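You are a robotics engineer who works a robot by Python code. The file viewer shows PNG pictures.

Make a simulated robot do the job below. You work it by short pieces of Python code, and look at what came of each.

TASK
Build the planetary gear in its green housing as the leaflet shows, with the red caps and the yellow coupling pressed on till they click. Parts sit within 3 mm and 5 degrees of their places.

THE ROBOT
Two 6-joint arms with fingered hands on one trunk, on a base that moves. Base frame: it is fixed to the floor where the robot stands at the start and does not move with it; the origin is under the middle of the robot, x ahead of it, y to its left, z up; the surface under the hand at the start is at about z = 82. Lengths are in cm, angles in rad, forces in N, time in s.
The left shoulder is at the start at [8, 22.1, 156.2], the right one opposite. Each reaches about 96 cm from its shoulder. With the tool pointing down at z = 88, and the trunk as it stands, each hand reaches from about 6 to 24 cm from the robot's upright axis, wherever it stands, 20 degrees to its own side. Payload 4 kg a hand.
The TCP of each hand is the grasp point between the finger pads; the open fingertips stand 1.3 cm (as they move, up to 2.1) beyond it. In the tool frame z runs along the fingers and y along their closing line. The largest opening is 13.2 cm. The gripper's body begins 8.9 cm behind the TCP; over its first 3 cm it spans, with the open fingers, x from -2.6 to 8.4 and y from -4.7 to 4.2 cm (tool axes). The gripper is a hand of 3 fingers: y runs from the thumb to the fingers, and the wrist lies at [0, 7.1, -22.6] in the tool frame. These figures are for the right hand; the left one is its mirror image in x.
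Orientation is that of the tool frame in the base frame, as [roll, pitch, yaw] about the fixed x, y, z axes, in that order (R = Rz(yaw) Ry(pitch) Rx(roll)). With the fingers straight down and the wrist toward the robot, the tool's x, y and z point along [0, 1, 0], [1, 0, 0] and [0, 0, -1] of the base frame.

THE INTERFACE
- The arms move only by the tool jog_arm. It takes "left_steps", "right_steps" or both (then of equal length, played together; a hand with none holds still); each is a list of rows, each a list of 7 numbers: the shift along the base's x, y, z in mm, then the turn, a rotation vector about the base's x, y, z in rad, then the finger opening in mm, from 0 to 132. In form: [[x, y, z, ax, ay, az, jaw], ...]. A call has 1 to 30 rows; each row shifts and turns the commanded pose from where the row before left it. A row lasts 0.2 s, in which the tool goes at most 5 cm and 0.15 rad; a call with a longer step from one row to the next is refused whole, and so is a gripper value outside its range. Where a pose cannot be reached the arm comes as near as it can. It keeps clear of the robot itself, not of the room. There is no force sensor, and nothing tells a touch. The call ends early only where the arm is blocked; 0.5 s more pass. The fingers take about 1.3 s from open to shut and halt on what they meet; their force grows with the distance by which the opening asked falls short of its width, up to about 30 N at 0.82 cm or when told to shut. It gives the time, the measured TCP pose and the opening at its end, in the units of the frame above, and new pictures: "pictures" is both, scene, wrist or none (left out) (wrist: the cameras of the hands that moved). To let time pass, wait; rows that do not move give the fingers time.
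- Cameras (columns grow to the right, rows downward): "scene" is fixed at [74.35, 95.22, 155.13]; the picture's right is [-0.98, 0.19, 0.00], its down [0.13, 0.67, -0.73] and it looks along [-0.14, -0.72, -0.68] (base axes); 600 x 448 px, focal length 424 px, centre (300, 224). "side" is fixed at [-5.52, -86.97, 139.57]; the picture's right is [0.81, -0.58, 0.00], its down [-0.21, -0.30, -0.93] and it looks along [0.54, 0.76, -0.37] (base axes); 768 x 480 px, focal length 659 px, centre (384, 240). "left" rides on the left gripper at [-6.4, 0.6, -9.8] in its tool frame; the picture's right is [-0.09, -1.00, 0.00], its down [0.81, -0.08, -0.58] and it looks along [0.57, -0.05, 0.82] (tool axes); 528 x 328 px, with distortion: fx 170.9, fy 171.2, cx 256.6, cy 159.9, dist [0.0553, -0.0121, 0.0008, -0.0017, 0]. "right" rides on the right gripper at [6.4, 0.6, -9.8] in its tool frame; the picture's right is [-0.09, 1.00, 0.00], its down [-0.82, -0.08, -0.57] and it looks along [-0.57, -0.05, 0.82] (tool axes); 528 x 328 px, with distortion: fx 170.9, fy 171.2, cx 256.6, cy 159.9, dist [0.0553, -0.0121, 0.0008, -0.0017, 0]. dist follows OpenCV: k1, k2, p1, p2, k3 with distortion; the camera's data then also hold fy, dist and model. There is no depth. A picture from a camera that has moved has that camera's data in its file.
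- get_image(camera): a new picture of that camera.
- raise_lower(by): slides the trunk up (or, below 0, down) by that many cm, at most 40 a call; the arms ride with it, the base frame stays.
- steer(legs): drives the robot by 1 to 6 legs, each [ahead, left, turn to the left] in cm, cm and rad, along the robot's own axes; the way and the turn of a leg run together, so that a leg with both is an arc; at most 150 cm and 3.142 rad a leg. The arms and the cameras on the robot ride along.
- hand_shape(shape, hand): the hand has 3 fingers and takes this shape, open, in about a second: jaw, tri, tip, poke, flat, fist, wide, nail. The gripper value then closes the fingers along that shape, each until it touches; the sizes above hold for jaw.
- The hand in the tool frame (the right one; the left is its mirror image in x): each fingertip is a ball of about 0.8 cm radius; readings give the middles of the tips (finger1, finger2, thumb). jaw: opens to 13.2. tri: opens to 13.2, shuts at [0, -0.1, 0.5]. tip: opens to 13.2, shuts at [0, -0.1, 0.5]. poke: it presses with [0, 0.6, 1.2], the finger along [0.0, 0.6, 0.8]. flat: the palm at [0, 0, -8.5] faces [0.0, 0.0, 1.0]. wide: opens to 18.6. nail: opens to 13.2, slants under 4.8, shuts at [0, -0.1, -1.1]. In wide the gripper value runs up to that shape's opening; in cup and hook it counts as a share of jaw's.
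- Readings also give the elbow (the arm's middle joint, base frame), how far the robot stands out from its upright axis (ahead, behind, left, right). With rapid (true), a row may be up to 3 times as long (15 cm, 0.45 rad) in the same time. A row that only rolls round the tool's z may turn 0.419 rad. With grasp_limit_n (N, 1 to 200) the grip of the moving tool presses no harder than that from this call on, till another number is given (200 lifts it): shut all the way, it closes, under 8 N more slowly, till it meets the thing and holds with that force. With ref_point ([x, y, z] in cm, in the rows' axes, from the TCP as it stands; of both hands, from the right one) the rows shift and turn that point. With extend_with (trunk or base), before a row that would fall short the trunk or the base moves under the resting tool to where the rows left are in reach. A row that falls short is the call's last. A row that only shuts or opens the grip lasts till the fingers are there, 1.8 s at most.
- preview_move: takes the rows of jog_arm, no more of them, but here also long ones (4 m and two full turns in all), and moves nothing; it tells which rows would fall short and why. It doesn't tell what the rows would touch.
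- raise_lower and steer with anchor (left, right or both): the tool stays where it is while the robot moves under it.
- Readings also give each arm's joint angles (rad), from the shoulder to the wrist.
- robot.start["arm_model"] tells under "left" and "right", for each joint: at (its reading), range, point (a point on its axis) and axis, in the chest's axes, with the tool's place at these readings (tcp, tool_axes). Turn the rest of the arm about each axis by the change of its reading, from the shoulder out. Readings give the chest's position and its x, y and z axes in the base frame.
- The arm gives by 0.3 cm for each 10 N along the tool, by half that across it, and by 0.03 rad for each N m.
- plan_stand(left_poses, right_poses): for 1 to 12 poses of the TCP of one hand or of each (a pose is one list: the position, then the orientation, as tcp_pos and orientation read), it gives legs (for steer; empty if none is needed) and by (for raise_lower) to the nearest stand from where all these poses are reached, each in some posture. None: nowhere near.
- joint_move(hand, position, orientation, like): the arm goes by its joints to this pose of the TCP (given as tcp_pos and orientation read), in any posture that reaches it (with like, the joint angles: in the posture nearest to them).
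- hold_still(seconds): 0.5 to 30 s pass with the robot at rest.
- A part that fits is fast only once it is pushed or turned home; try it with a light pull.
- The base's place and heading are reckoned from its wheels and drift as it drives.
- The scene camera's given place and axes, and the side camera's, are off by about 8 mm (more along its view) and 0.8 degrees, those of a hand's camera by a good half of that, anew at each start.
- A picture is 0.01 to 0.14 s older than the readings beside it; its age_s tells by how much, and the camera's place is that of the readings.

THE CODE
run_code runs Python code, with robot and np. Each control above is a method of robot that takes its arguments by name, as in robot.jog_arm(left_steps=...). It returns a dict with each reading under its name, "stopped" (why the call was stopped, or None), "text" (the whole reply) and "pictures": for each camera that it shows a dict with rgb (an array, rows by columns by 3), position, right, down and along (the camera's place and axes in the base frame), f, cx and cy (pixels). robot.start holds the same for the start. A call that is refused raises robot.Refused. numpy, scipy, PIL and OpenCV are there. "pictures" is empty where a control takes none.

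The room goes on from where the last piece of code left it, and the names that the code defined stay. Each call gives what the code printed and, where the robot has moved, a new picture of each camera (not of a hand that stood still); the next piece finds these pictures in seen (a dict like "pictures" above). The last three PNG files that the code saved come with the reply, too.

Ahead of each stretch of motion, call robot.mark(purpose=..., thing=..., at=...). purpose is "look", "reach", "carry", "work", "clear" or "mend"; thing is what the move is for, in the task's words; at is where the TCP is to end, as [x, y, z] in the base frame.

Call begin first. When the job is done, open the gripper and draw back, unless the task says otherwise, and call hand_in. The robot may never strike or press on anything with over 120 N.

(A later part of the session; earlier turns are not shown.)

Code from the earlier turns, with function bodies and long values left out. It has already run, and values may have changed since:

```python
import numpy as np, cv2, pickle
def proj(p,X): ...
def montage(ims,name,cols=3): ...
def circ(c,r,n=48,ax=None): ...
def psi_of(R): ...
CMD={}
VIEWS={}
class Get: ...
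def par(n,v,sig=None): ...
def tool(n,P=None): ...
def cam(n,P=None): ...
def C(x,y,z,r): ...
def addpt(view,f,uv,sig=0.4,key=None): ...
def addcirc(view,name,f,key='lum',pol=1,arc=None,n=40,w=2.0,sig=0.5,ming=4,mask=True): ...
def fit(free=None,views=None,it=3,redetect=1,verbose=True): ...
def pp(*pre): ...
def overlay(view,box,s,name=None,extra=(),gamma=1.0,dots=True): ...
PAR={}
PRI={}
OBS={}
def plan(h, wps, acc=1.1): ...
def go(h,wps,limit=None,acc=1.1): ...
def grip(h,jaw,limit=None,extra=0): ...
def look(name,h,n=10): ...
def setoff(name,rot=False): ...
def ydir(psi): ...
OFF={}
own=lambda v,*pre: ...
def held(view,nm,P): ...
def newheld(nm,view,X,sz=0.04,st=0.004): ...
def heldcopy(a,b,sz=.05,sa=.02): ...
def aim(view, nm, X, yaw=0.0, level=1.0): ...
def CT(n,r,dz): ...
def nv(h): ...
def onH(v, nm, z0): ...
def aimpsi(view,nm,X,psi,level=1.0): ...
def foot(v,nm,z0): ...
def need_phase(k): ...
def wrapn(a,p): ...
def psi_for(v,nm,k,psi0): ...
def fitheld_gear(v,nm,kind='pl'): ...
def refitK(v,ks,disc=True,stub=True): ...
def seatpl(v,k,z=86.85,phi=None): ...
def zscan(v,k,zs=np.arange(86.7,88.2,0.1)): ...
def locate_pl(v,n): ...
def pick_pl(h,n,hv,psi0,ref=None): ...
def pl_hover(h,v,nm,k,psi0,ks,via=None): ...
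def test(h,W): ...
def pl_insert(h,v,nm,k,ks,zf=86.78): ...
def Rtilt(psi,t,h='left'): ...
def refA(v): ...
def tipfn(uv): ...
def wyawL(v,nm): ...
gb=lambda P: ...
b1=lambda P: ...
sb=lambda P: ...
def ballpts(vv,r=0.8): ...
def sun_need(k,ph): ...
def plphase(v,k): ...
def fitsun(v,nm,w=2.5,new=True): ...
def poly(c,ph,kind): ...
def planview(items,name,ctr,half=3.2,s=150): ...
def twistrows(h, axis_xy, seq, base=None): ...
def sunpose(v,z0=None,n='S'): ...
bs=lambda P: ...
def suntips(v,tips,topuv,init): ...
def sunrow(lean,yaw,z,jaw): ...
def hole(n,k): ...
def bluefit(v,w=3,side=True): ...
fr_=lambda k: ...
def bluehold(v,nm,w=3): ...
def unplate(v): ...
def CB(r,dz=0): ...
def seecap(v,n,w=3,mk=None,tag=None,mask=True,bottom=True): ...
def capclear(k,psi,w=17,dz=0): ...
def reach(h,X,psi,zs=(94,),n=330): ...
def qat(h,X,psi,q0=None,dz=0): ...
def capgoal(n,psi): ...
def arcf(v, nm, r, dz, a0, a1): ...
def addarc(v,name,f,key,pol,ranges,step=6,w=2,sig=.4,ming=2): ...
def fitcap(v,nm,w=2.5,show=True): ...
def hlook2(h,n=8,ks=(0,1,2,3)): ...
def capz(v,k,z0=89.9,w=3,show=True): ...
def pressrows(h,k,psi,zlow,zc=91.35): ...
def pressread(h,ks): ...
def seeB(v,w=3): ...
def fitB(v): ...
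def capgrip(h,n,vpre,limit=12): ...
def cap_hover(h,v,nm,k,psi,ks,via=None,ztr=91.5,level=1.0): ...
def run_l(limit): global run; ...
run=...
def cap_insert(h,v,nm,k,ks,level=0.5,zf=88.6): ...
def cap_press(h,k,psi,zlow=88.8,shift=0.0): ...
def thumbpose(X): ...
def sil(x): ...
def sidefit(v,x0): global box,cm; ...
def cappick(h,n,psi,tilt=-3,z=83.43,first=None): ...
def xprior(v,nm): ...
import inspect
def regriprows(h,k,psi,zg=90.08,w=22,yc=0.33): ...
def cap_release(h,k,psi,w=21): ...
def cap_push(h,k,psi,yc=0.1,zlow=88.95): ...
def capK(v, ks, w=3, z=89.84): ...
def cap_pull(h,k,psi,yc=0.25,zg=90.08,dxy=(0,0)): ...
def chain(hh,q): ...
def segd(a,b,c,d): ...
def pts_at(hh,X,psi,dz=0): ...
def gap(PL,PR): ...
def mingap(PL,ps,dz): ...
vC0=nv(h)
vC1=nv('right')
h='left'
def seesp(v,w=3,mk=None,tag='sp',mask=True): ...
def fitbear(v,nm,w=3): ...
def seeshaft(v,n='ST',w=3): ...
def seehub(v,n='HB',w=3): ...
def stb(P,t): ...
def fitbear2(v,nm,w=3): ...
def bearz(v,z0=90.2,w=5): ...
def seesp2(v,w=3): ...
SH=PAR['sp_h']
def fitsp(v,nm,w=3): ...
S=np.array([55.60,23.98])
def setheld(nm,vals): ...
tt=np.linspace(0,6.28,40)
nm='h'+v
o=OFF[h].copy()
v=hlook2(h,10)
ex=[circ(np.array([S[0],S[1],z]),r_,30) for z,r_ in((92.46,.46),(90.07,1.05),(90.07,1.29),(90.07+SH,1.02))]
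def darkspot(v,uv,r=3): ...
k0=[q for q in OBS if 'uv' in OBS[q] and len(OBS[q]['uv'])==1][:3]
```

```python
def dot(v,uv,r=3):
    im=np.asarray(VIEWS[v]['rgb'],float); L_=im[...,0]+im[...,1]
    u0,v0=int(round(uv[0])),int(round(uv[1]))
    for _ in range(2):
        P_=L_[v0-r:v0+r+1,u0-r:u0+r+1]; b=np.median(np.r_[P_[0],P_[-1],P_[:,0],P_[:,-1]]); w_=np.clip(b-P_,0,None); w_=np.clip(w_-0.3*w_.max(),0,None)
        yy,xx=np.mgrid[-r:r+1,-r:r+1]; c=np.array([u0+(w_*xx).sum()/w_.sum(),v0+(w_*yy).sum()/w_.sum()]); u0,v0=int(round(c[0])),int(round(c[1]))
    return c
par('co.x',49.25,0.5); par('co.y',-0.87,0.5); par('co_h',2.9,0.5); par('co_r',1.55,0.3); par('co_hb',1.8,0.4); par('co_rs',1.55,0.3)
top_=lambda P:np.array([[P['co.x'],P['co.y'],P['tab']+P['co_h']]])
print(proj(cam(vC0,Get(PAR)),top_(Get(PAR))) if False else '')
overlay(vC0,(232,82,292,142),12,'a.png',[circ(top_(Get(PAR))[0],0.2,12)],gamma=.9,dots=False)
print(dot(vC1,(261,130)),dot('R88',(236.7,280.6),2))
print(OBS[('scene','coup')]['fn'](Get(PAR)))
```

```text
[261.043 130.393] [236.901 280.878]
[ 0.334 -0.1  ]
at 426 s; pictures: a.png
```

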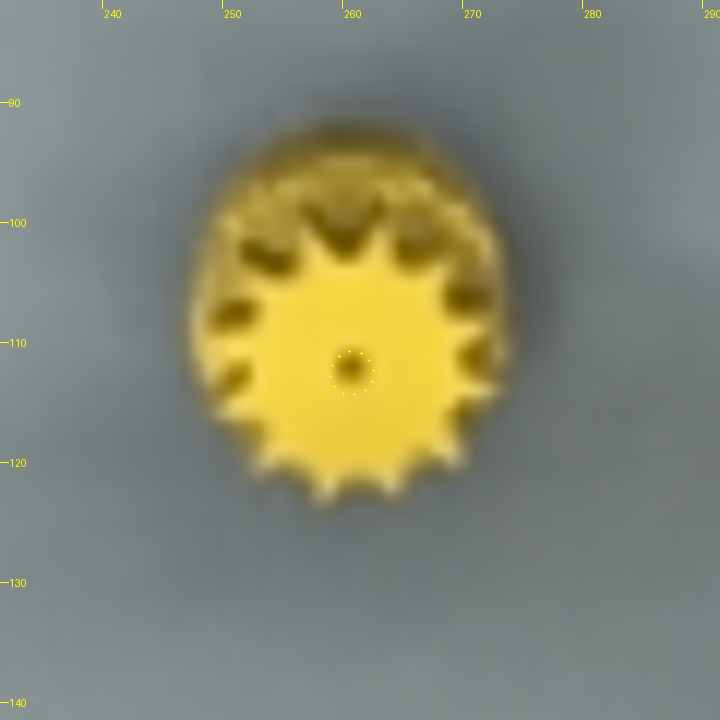

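```python
topf=lambda P:np.array([P['co.x'],P['co.y'],P['tab']+P['co_h']])
for q,uv,r_ in ((vC0,(260.7,112),3),(vC1,(261,130),3),('R88',(236.7,280.6),2)):
    addpt(q,topf,dot(q,uv,r_),0.3,key='cod')
    addcirc(q,'cob',CT('co','co_r','zero'),'orange',1,n=48,w=3,arc=(0,75),ming=2,sig=0.5,mask=False)
addcirc(vC1,'cos',CT('co','co_rs','co_hb'),'lum',1,n=48,w=3,arc=(0,60),ming=2,sig=0.6,mask=False)
addcirc('R88','cos',CT('co','co_rs','co_hb'),'lum',1,n=48,w=3,arc=(0,60),ming=2,sig=0.6,mask=False)
fit(lambda k_:k_.startswith('co.') or k_.startswith('co_') or k_.startswith(vC0+'.') or k_.startswith(vC1+'.'),[vC0,vC1,'R88'],redetect=3,verbose=0); pp('co.'); pp('co_'); 
oo=OFF['right'].copy(); setoff(vC1)
ex=[circ(topf(Get(PAR)),r_,24) for r_ in(0.2,1.5)]
montage([overlay(vC1,(232,92,292,152),12,None,ex,gamma=.9),overlay('R88',(210,240,270,300),12,None,ex,gamma=.9)],'a.png',2)
```

```text
co.x=49.096(0.040)  co.y=-0.861(0.025)
co_h=2.613(0.034)  co_r=1.504(0.026)  co_hb=1.664(0.027)  co_rs=1.581(0.033)
R113 tool [49.263 -0.629 88.954] psi -91.97 tilt [-0.05  0.03] OFF [0.281 0.212 0.334] rot off [-0.02  0.05  0.33]
at 426 s; pictures: a.png
```

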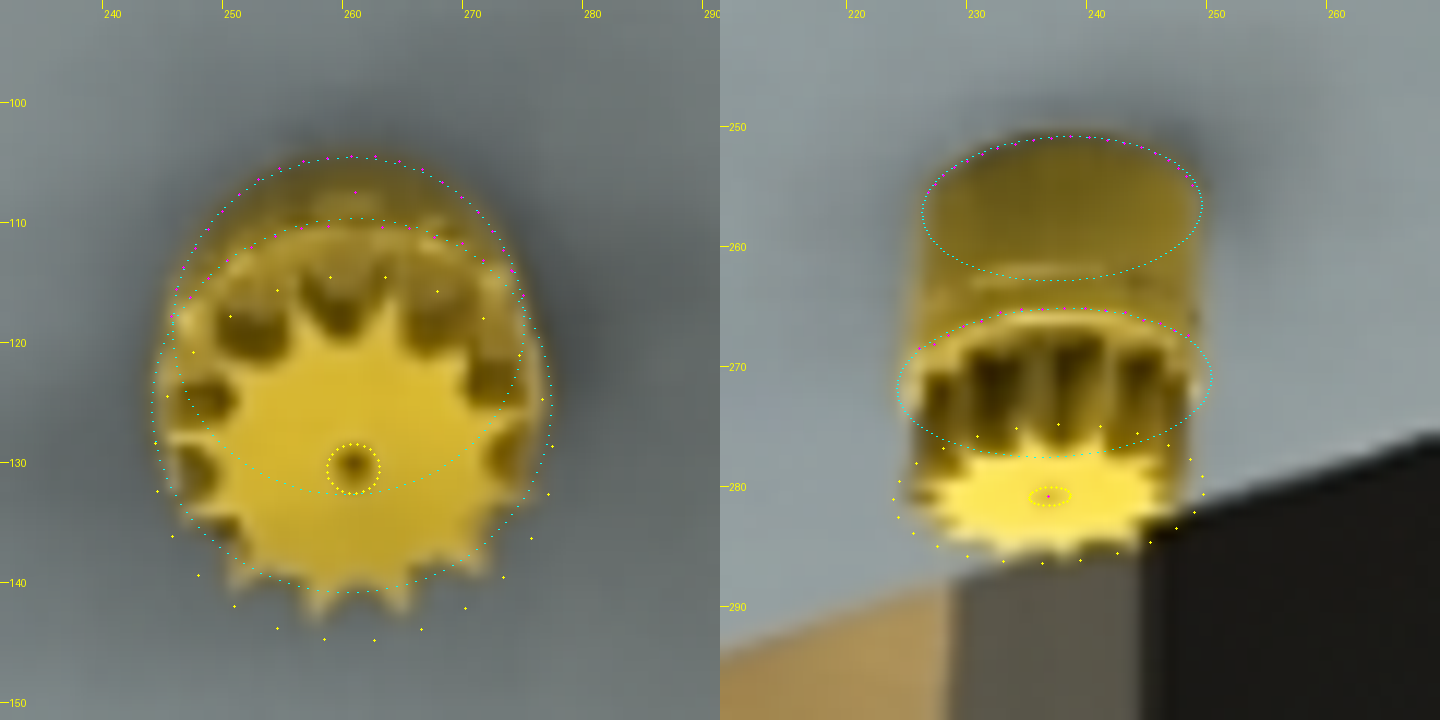

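```python
h='right'; psi=-92
OFF['left']=np.array([0.22,0.2,0.1]); t0=CMD['left'][0]+OFF['left']
pl=plan('left',[dict(p=[t0[0],t0[1],94.6],v=1.6,r=0.9,r2=3),dict(p=[56,38,96],jaw=50,v=4.2,r=5),dict(p=[56.5,55,96],psi=138,jaw=90,v=4.2)])
OFF[h]=np.array([0.28,0.21,0.24])
g=np.array([PAR['co.x'],PAR['co.y'],83.68])-0.15*ydir(psi)
pr=plan(h,[dict(p=g+[0,0,3.6],psi=psi,v=0.7,r=0.3),dict(p=g+[0,0,0.9],jaw=46,v=0.6),dict(p=g,v=0.4)])
N=max(len(pl),len(pr)); pl=pl+[pl[-1]]*(N-len(pl)); pr=pr+[pr[-1]]*(N-len(pr)); print(N)
robot.mark(purpose='reach',thing='yellow coupling',at=list(map(float,g)))
r=run({'left':pl,'right':pr},limit=12)
v=nv(h); look(v,h,8)
def seeco(v,mk,tf,uv=None,w=3,tag='co'):
    p_=proj(cam(v,Get(PAR)),tf(Get(PAR))[None]) if uv is None else uv
    return p_
overlay(v,(205,110,315,210),9,'a.png',[circ(topf(Get(PAR)),0.2,12),CT('co','co_r','zero')(Get(PAR),tt)],gamma=.8)
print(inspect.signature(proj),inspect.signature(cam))
```

```text
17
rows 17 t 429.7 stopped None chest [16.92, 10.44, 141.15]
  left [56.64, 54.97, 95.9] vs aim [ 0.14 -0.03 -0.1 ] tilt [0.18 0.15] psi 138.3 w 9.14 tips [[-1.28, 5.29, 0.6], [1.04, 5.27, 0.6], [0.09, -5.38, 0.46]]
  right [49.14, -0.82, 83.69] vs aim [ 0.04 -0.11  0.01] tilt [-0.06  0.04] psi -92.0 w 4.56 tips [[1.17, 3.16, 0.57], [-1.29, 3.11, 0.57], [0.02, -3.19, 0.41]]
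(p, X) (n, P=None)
at 430 s; pictures: scene, right, left, side, a.png
```

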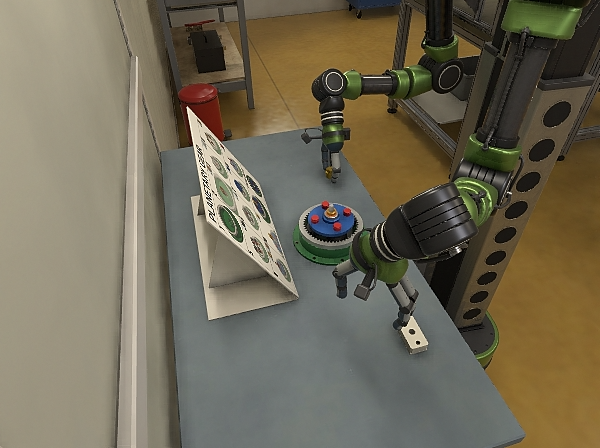

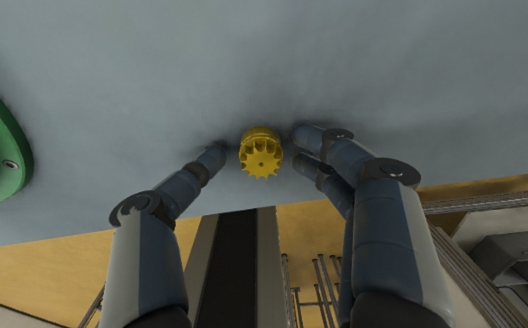

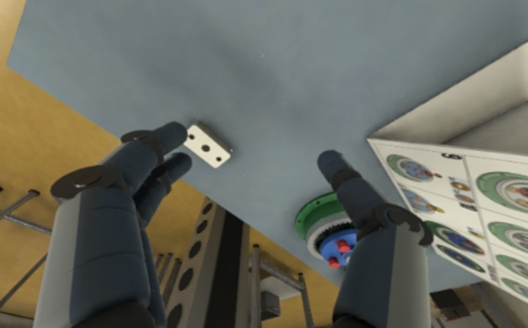

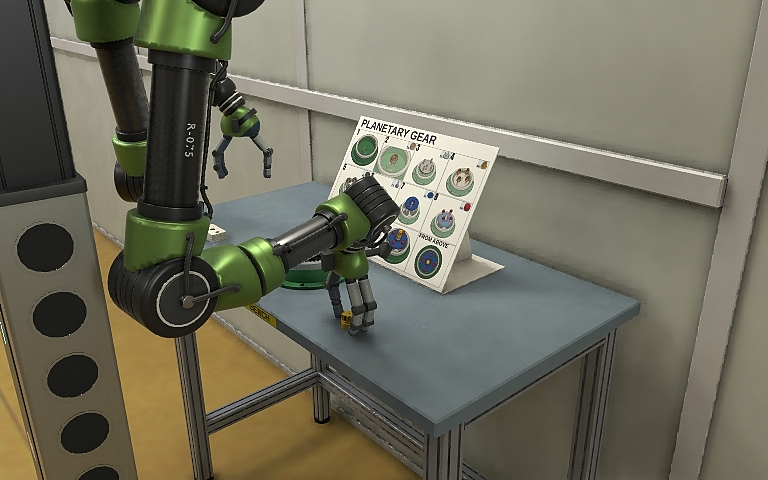

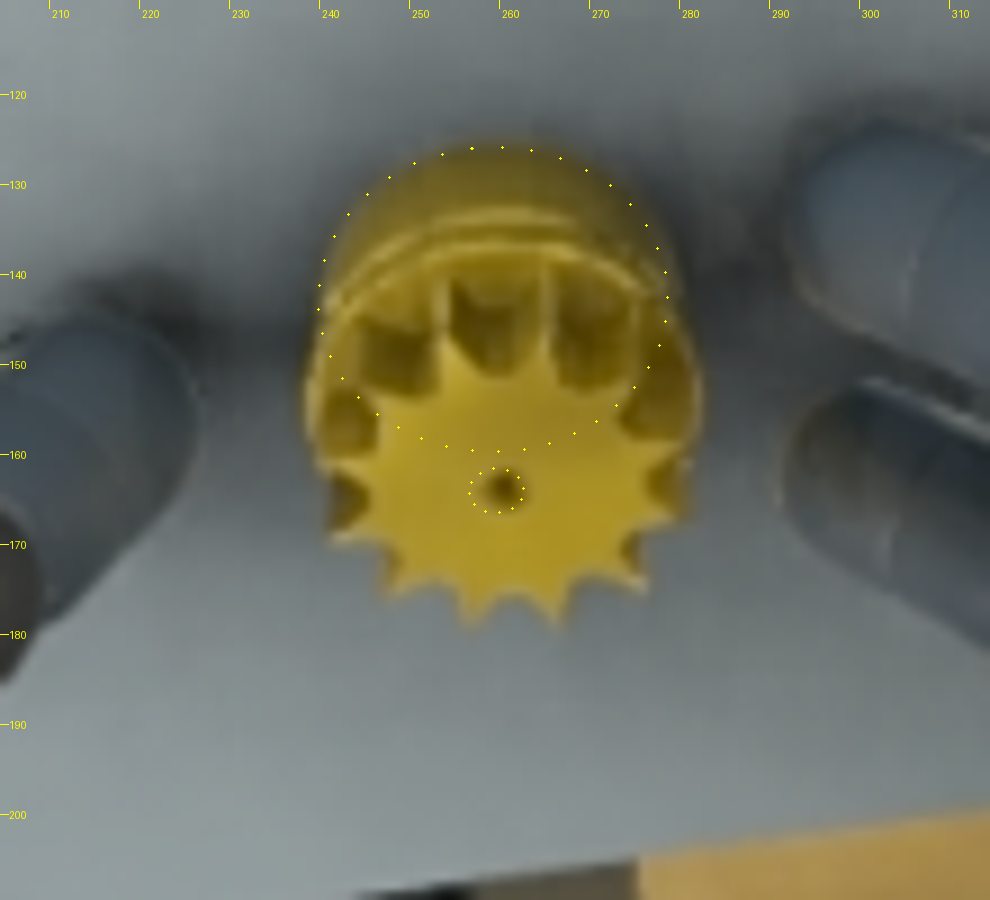

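```python
addpt(v,topf,dot(v,(260.6,163.7),4),0.3,key='cod'); addcirc(v,'cob',CT('co','co_r','zero'),'orange',1,n=48,w=3,arc=(0,70),ming=2,sig=0.5,mask=False)
fit(lambda k_:k_.startswith('co.') or k_ in('co_h','co_r') or k_.startswith(vC0+'.') or k_.startswith(vC1+'.') or k_.startswith(v+'.'),[vC0,vC1,'R88',v],redetect=3,verbose=0); pp('co.'); pp('co_'); setoff(v); vpre=v
COH=PAR['co_h']
r=grip(h,0,limit=12,extra=1)
v=nv(h); look(v,h,8)
for i in range(3): PAR['%s.t%d'%(v,i)]=(tool(vpre)[0]-VIEWS[v]['T0'][0])[i]
nm='h'+v; newheld(nm,v,[PAR['co.x'],PAR['co.y'],PAR['tab']+COH],0.02,0.03)
def fitco(v,nm,bottom=True):
    tf=lambda P:held(v,nm,P)[0]
    uv=np.ravel(proj(cam(v),tf(Get(PAR))[None])); uv=dot(v,uv,4); addpt(v,tf,uv,0.25,key='hcod')
    if bottom: addcirc(v,'hcob',onH(v,nm,COH)('co_r','zero'),'orange',1,n=64,w=3,arc=(0,50),ming=2,sig=0.5,mask=True)
    fit(own(nm),[v],redetect=3,verbose=0); pp(nm+'.'); c,A=held(v,nm,Get(PAR))
    print('dot',uv.round(1),'n',len(OBS[(v,'hcob')]['uv']) if (v,'hcob') in OBS else 0,'foot',foot(v,nm,COH),'tilt',np.degrees(A[:2,2]).round(1))
fitco(v,nm)
overlay(v,(205,110,315,210),9,'a.png',gamma=.8)
```

```text
co.x=49.097(0.024)  co.y=-0.873(0.023)
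co_h=2.637(0.051)  co_r=1.501(0.013)  co_hb=1.664(0.027)  co_rs=1.581(0.033)
R114 tool [49.093 -0.747 83.728] psi -91.98 tilt [-0.12  0.07] OFF [0.271 0.174 0.288] rot off [0.02 0.12 0.32]
rows 2 t 431.6 stopped None chest [16.92, 10.44, 141.15]
  right [49.14, -0.81, 83.69] vs aim [ 0.05 -0.06 -0.04] tilt [-0.06  0.04] psi -92.0 w 2.18 tips [[1.23, 1.9, 0.62], [-1.16, 1.66, 0.49], [0.02, -1.99, 0.33]]
hR115.x=-0.049(0.024)  hR115.y=0.175(0.017)  hR115.z=-0.819(0.020)  hR115.a=0.039(0.012)  hR115.b=0.016(0.011)
dot [261.5 164.5] n 17 foot [49.08  -0.816 81.911] tilt [-0.9 -2.3]
at 432 s; pictures: scene, right, side, a.png
```

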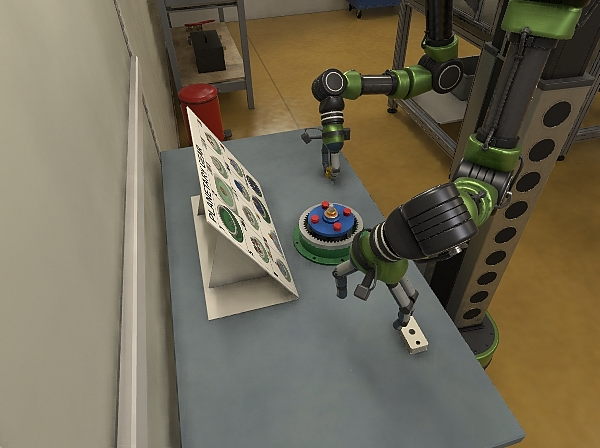

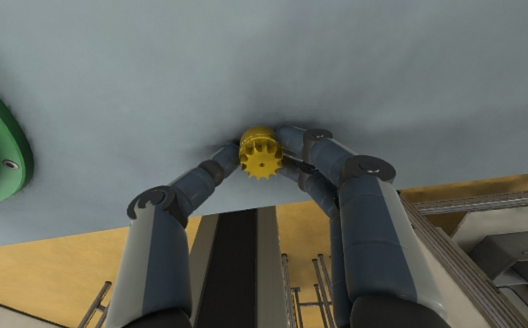

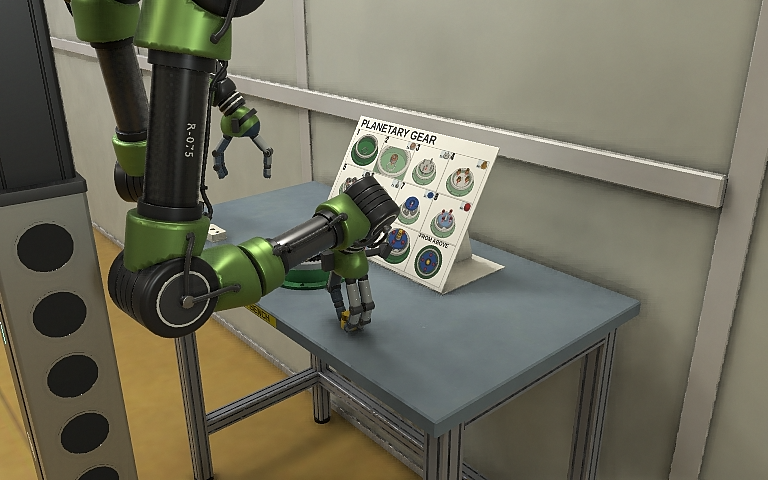

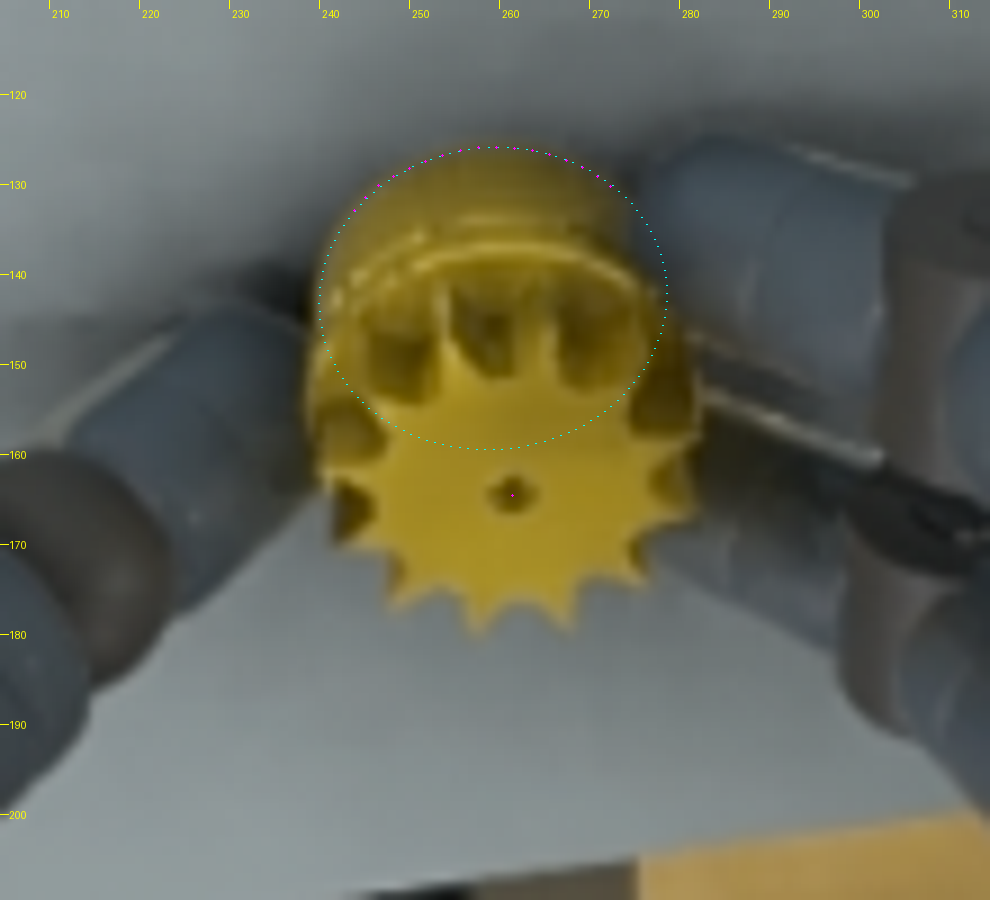

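```python
c,A=held(v,nm,Get(PAR)); p0=psi_of(tool(v)[1]); psi=-88; S=np.array([55.60,23.98])
W=[dict(aimpsi(v,nm,[c[0]+0.3,c[1]+1,90],p0,0),v=2.2,r=3,r2=5),dict(aimpsi(v,nm,[53,14,94.6+COH],psi,0.7),v=4.4,r=5),dict(aimpsi(v,nm,[S[0],S[1],94.6+COH],psi,1),v=3.5,r=3,r2=1.0),dict(aimpsi(v,nm,[S[0],S[1],93.1+COH],psi,1),v=0.9)]
t=test(h,W); print(t); assert t.startswith('every')
robot.mark(purpose='carry',thing='yellow coupling',at=[55.6,24.1,92.9])
r=go(h,W)
nm0=nm; v=hlook2(h,10); nm='h'+v; heldcopy(nm0,nm,0.03,0.04); fitco(v,nm)
print('foot - tip',foot(v,nm,COH)-[S[0],S[1],92.46])
ex=[circ(np.array([S[0],S[1],z]),r_,30) for z,r_ in((92.46,.46),(90.07,1.29),(90.92,1.02),(90.07,1.545))]
overlay(v,(205,85,315,195),9,'a.png',ex,gamma=.8)
```

```text
every row is in reach
rows 16 t 435.4 stopped None chest [16.79, 10.42, 141.01]
  right [55.64, 24.12, 94.76] vs aim [ 0.01 -0.   -0.15] tilt [-1.02 -2.47] psi -88.3 w 2.19 tips [[1.23, 1.9, 0.62], [-1.16, 1.66, 0.49], [-0.02, -2.09, 0.29]]
R116 tool [55.671 24.215 94.751] psi -88.24 tilt [-0.91 -2.42] OFF [0.311 0.266 0.127] rot off [-0.14  0.19  0.06]
hR116.x=0.029(0.029)  hR116.y=0.149(0.016)  hR116.z=-0.816(0.030)  hR116.a=0.025(0.013)  hR116.b=-0.013(0.012)
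dot [260.9 163.5] n 16 foot [55.638 24.055 92.936] tilt [1.7 1. ]
foot - tip [0.038 0.075 0.476]
at 435 s; pictures: scene, right, side, a.png
```

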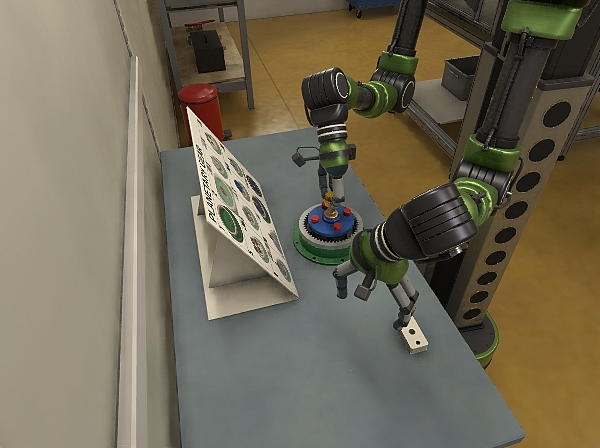

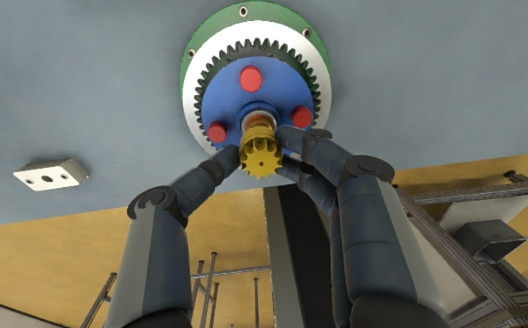

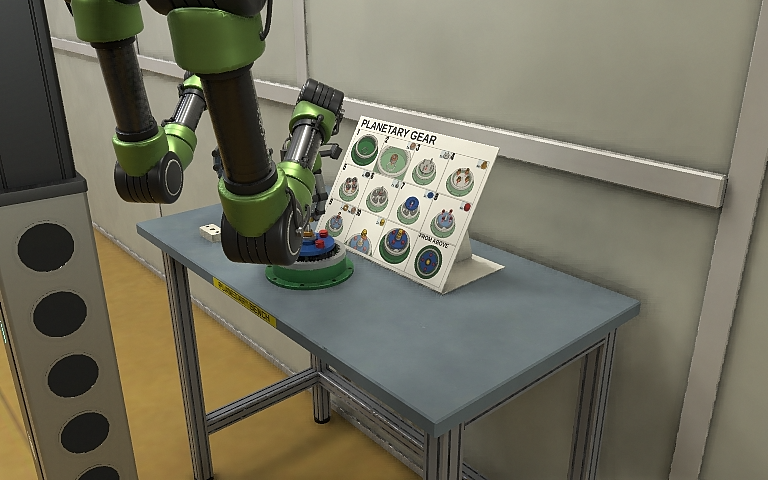

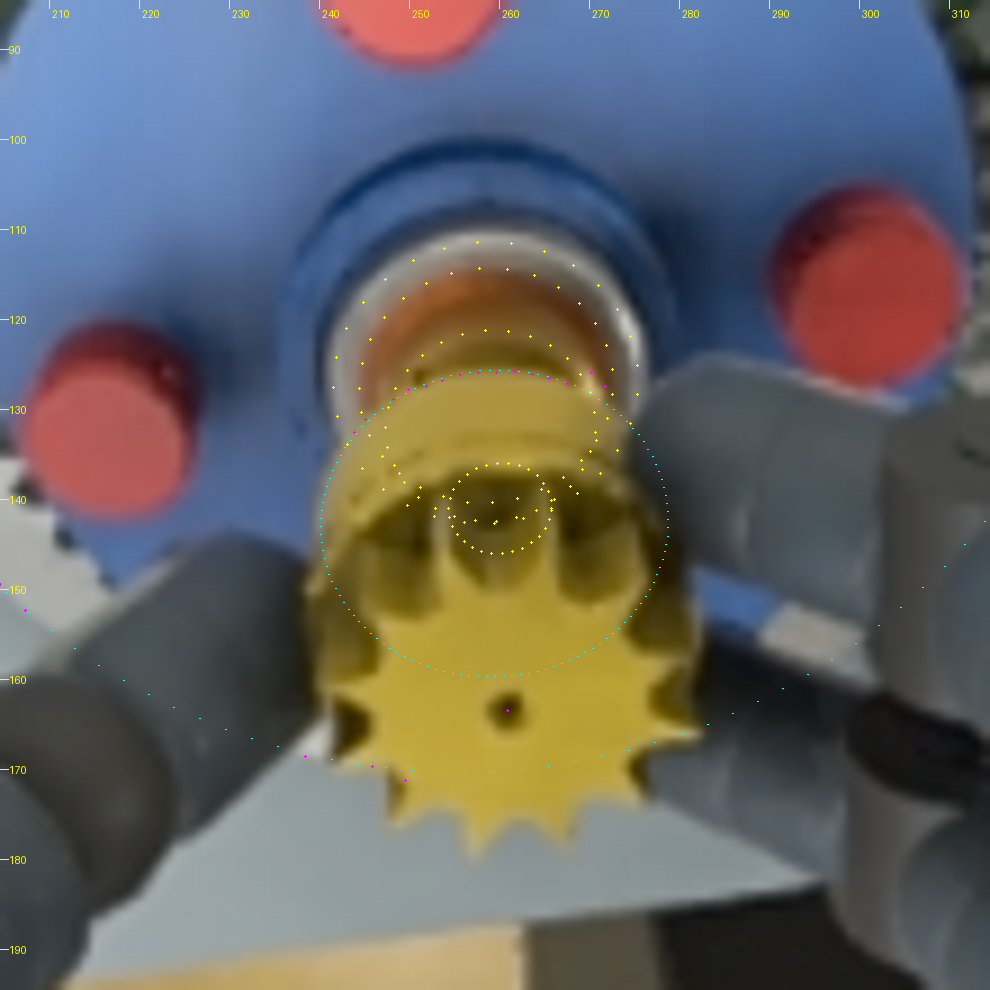

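```python
S=np.array([55.60,24.0])
W=[dict(aim(v,nm,[S[0],S[1],92.65+COH],0,0.8),v=0.2),dict(aim(v,nm,[S[0],S[1],91.0+COH],0,0.8),v=0.35)]
r=go(h,W)
o=OFF[h].copy(); nm0=nm; v=hlook2(h,10); print('give',OFF[h]-o); nm='h'+v; heldcopy(nm0,nm,0.15,0.04); PRI[nm+'.x']=(PAR[nm+'.x'],0.04); fitco(v,nm); OFF[h]=o
print('foot - S',foot(v,nm,COH)-[S[0],S[1],0])
ex=[circ(np.array([S[0],S[1],z]),r_,30) for z,r_ in((90.07,1.29),(90.92,1.02),(90.07,1.545))]
overlay(v,(205,85,315,195),9,'a.png',ex,gamma=.8)
```

```text
rows 9 t 437.5 stopped None chest [16.82, 10.44, 141.15]
  right [55.54, 23.95, 93.27] vs aim [-0.03 -0.18  0.45] tilt [ 0.5  -1.57] psi -88.4 w 2.22 tips [[1.2, 1.78, 0.63], [-1.16, 1.66, 0.49], [-0.02, -2.09, 0.29]]
R117 tool [55.521 24.098 93.226] psi -88.30 tilt [ 0.52 -1.52] OFF [0.259 0.238 0.536] rot off [-0.05  0.13  0.05]
give [-0.052 -0.028  0.409]
hR117.x=0.021(0.037)  hR117.y=0.146(0.016)  hR117.z=-0.884(0.055)  hR117.a=0.035(0.016)  hR117.b=-0.026(0.011)
dot [260.9 164.3] n 14 foot [55.491 23.995 91.478] tilt [ 1.  -0.4]
foot - S [-0.109 -0.005 91.478]
at 437 s; pictures: scene, right, side, a.png
```

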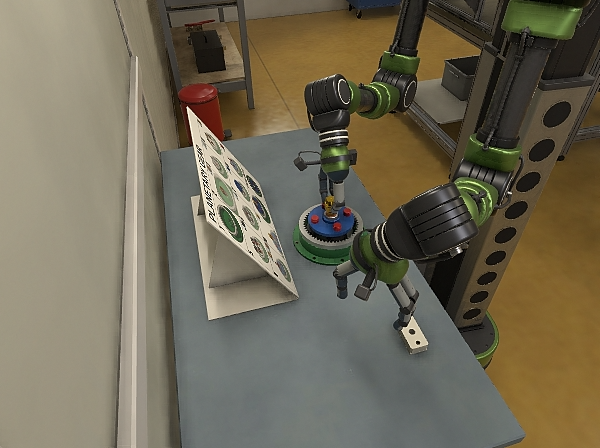

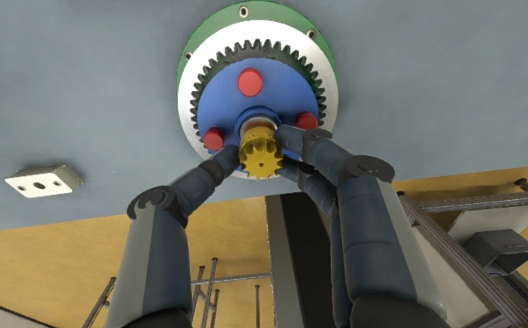

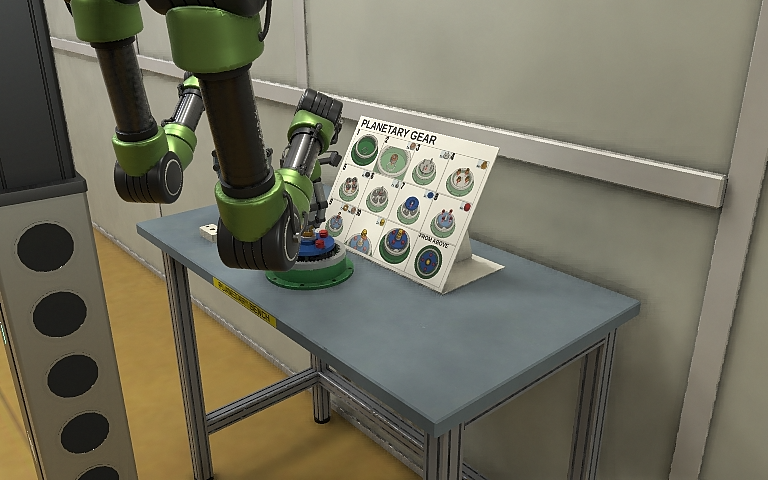

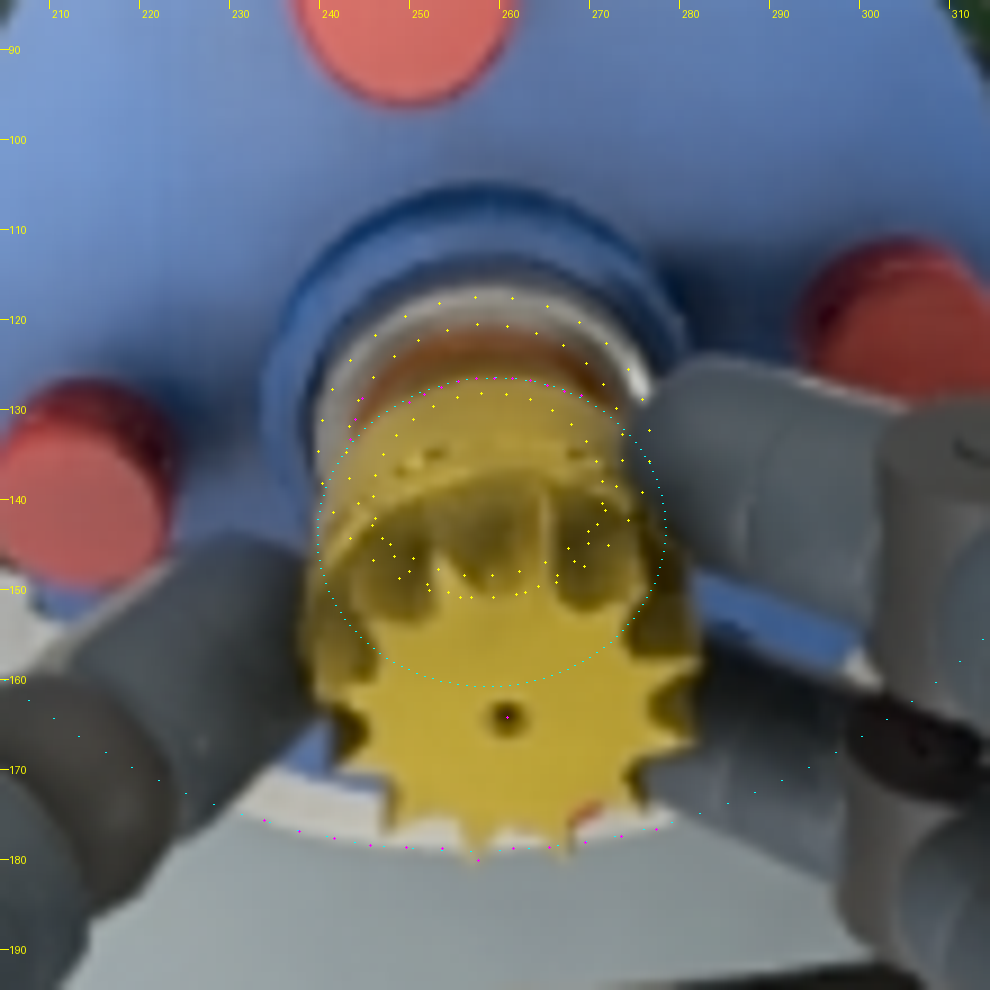

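```python
robot.mark(purpose='work',thing='yellow coupling',at=[55.6,24.1,92.9])
r=go(h,[dict(d=[0.06,0,-0.8],v=0.22)],limit=30)
o=OFF[h].copy(); nm0=nm; v=hlook2(h,10); d=OFF[h]-o; print('give',d,'force about %.0f N'%(d[2]/0.03)); nm='h'+v; heldcopy(nm0,nm,0.25,0.04); PRI[nm+'.x']=(PAR[nm+'.x'],0.04); fitco(v,nm); OFF[h]=o
print('foot - S',foot(v,nm,COH)-[S[0],S[1],0])
overlay(v,(205,85,315,195),9,'a.png',ex,gamma=.8)
```

```text
rows 4 t 438.5 stopped None chest [16.69, 10.3, 141.19]
  right [55.63, 24.11, 92.85] vs aim [-0.   -0.02  0.83] tilt [ 0.55 -1.39] psi -88.4 w 2.36 tips [[1.17, 1.78, 0.47], [-1.22, 1.6, 0.42], [0.05, -1.91, 0.27]]
R118 tool [55.62  24.191 92.833] psi -88.36 tilt [ 0.61 -1.4 ] OFF [0.297 0.331 0.942] rot off [ 0.08  0.04 -0.01]
give [-0.014  0.066  0.815] force about 27 N
hR118.x=0.017(0.038)  hR118.y=0.186(0.016)  hR118.z=-1.015(0.057)  hR118.a=0.043(0.015)  hR118.b=-0.026(0.011)
dot [261.5 165.5] n 14 foot [55.586 24.076 91.215] tilt [ 1. -1.]
foot - S [-0.014  0.076 91.215]
at 439 s; pictures: scene, right, side, a.png
```

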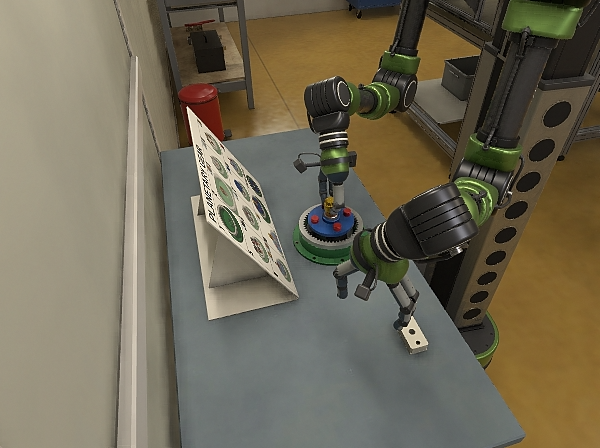

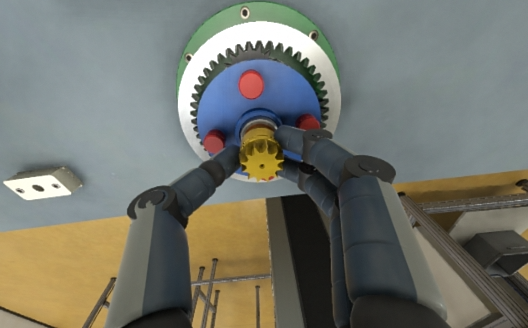

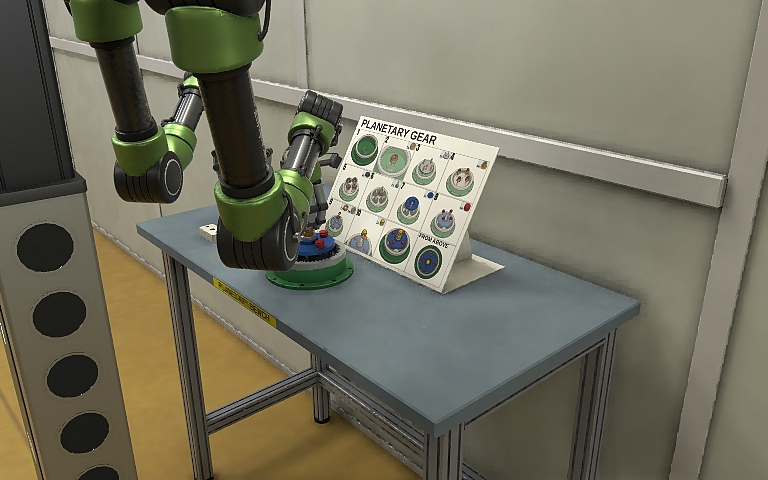

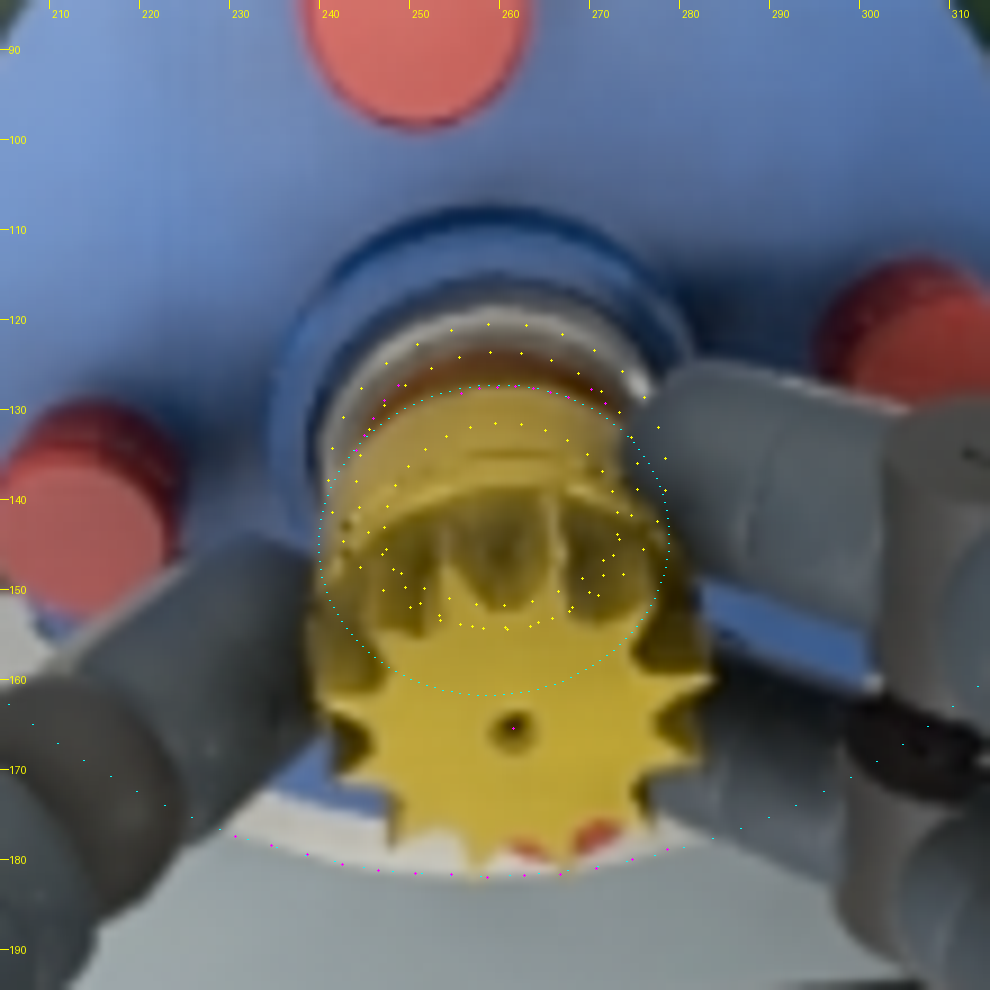

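```python
r=go(h,[dict(d=[0.0,-0.05,-0.6],v=0.22)],limit=30)
o=OFF[h].copy(); nm0=nm; v=hlook2(h,10); d=OFF[h]-o; print('give',d,'force about %.0f N'%(d[2]/0.03)); nm='h'+v; heldcopy(nm0,nm,0.25,0.04); PRI[nm+'.x']=(PAR[nm+'.x'],0.04); fitco(v,nm); OFF[h]=o
print('foot - S',foot(v,nm,COH)-[S[0],S[1],0])
overlay(v,(205,85,315,195),9,'a.png',ex,gamma=.8)
```

```text
rows 3 t 439.5 stopped None chest [16.64, 10.32, 141.2]
  right [55.53, 24.15, 92.36] vs aim [-0.1   0.07  0.94] tilt [ 0.78 -1.27] psi -88.4 w 2.37 tips [[1.17, 1.78, 0.47], [-1.22, 1.6, 0.42], [0.05, -1.91, 0.27]]
R119 tool [55.641 24.159 92.401] psi -88.27 tilt [ 0.77 -1.28] OFF [0.319 0.349 1.111] rot off [ 0.2  -0.12  0.08]
give [0.008 0.083 0.984] force about 33 N
hR119.x=0.022(0.038)  hR119.y=0.185(0.016)  hR119.z=-1.102(0.057)  hR119.a=0.012(0.014)  hR119.b=0.013(0.011)
dot [261.5 166.3] n 15 foot [55.722 23.971 90.871] tilt [-1.5  0.6]
foot - S [ 0.122 -0.029 90.871]
at 440 s; pictures: scene, right, side, a.png
```

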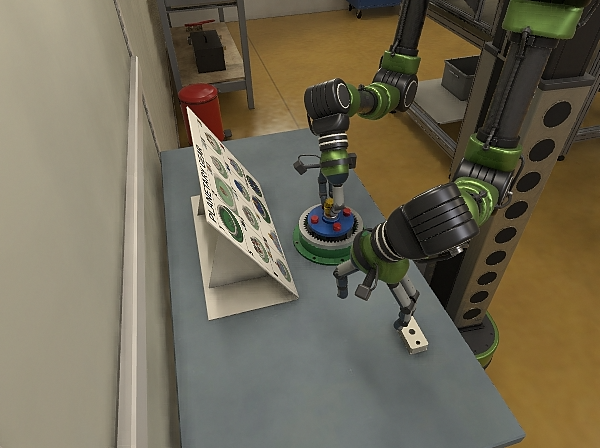

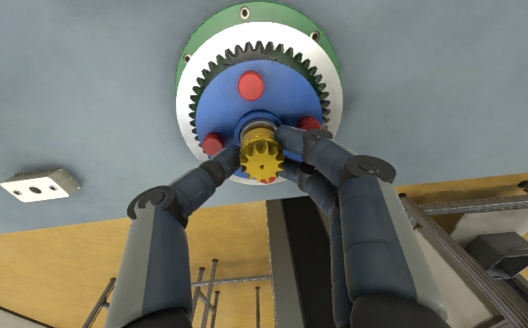

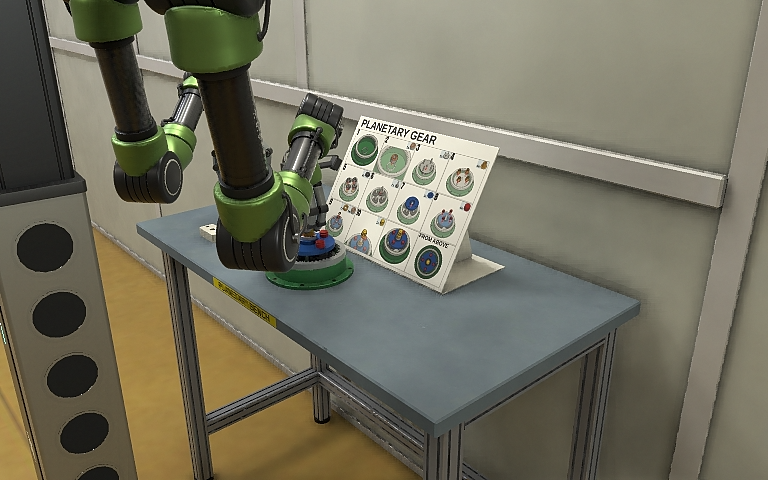

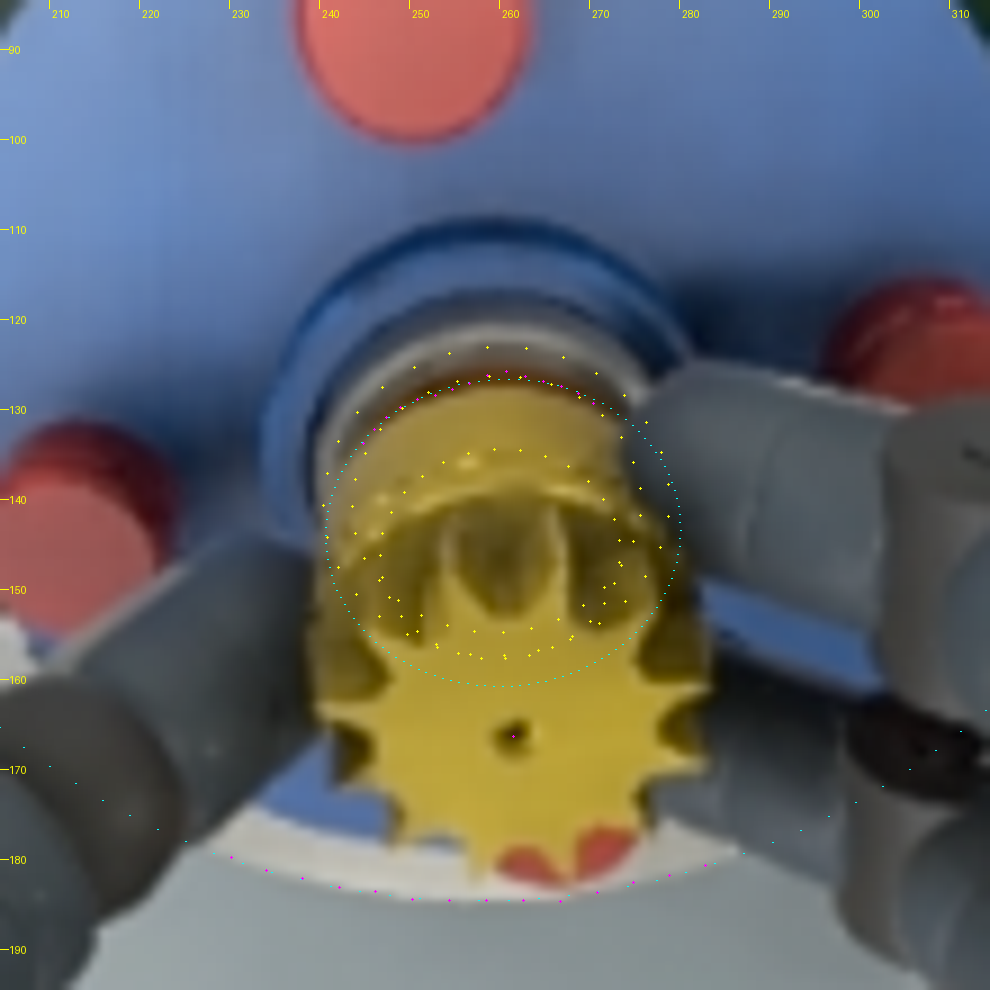

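```python
r=go(h,[dict(d=[0.0,-0.02,-0.45],v=0.22)],limit=30)
o=OFF[h].copy(); nm0=nm; v=hlook2(h,10); d=OFF[h]-o; print('give',d,'force about %.0f N'%(d[2]/0.03)); nm='h'+v; heldcopy(nm0,nm,0.25,0.01); PRI[nm+'.x']=(0.02,0.02); PRI[nm+'.a']=(0.025,0.01); PRI[nm+'.b']=(-0.013,0.01); fitco(v,nm,bottom=False); OFF[h]=o
print('foot - S',foot(v,nm,COH)-[S[0],S[1],0])
montage([overlay(q,(205,85,315,195),7,None,ex,gamma=.8,dots=False) for q in('R119',v)],'a.png',2)
```

```text
rows 3 t 440.4 stopped None chest [16.6, 10.31, 141.13]
  right [55.63, 24.2, 92.32] vs aim [-0.    0.14  1.35] tilt [ 0.95 -1.21] psi -88.2 w 2.48 tips [[1.21, 1.88, 0.51], [-1.14, 1.69, 0.39], [-0.05, -1.85, 0.14]]
R120 tool [55.599 24.213 92.294] psi -88.28 tilt [ 0.94 -1.25] OFF [0.276 0.424 1.454] rot off [ 0.23 -0.29  0.09]
give [-0.035  0.158  1.327] force about 44 N
hR120.x=0.019(0.020)  hR120.y=0.303(0.016)  hR120.z=-1.170(0.036)  hR120.a=0.025(0.010)  hR120.b=-0.013(0.010)
dot [263.4 166.8] n 0 foot [55.615 23.944 90.833] tilt [-0.2 -0.2]
foot - S [ 0.015 -0.056 90.833]
at 440 s; pictures: scene, side, a.png
```

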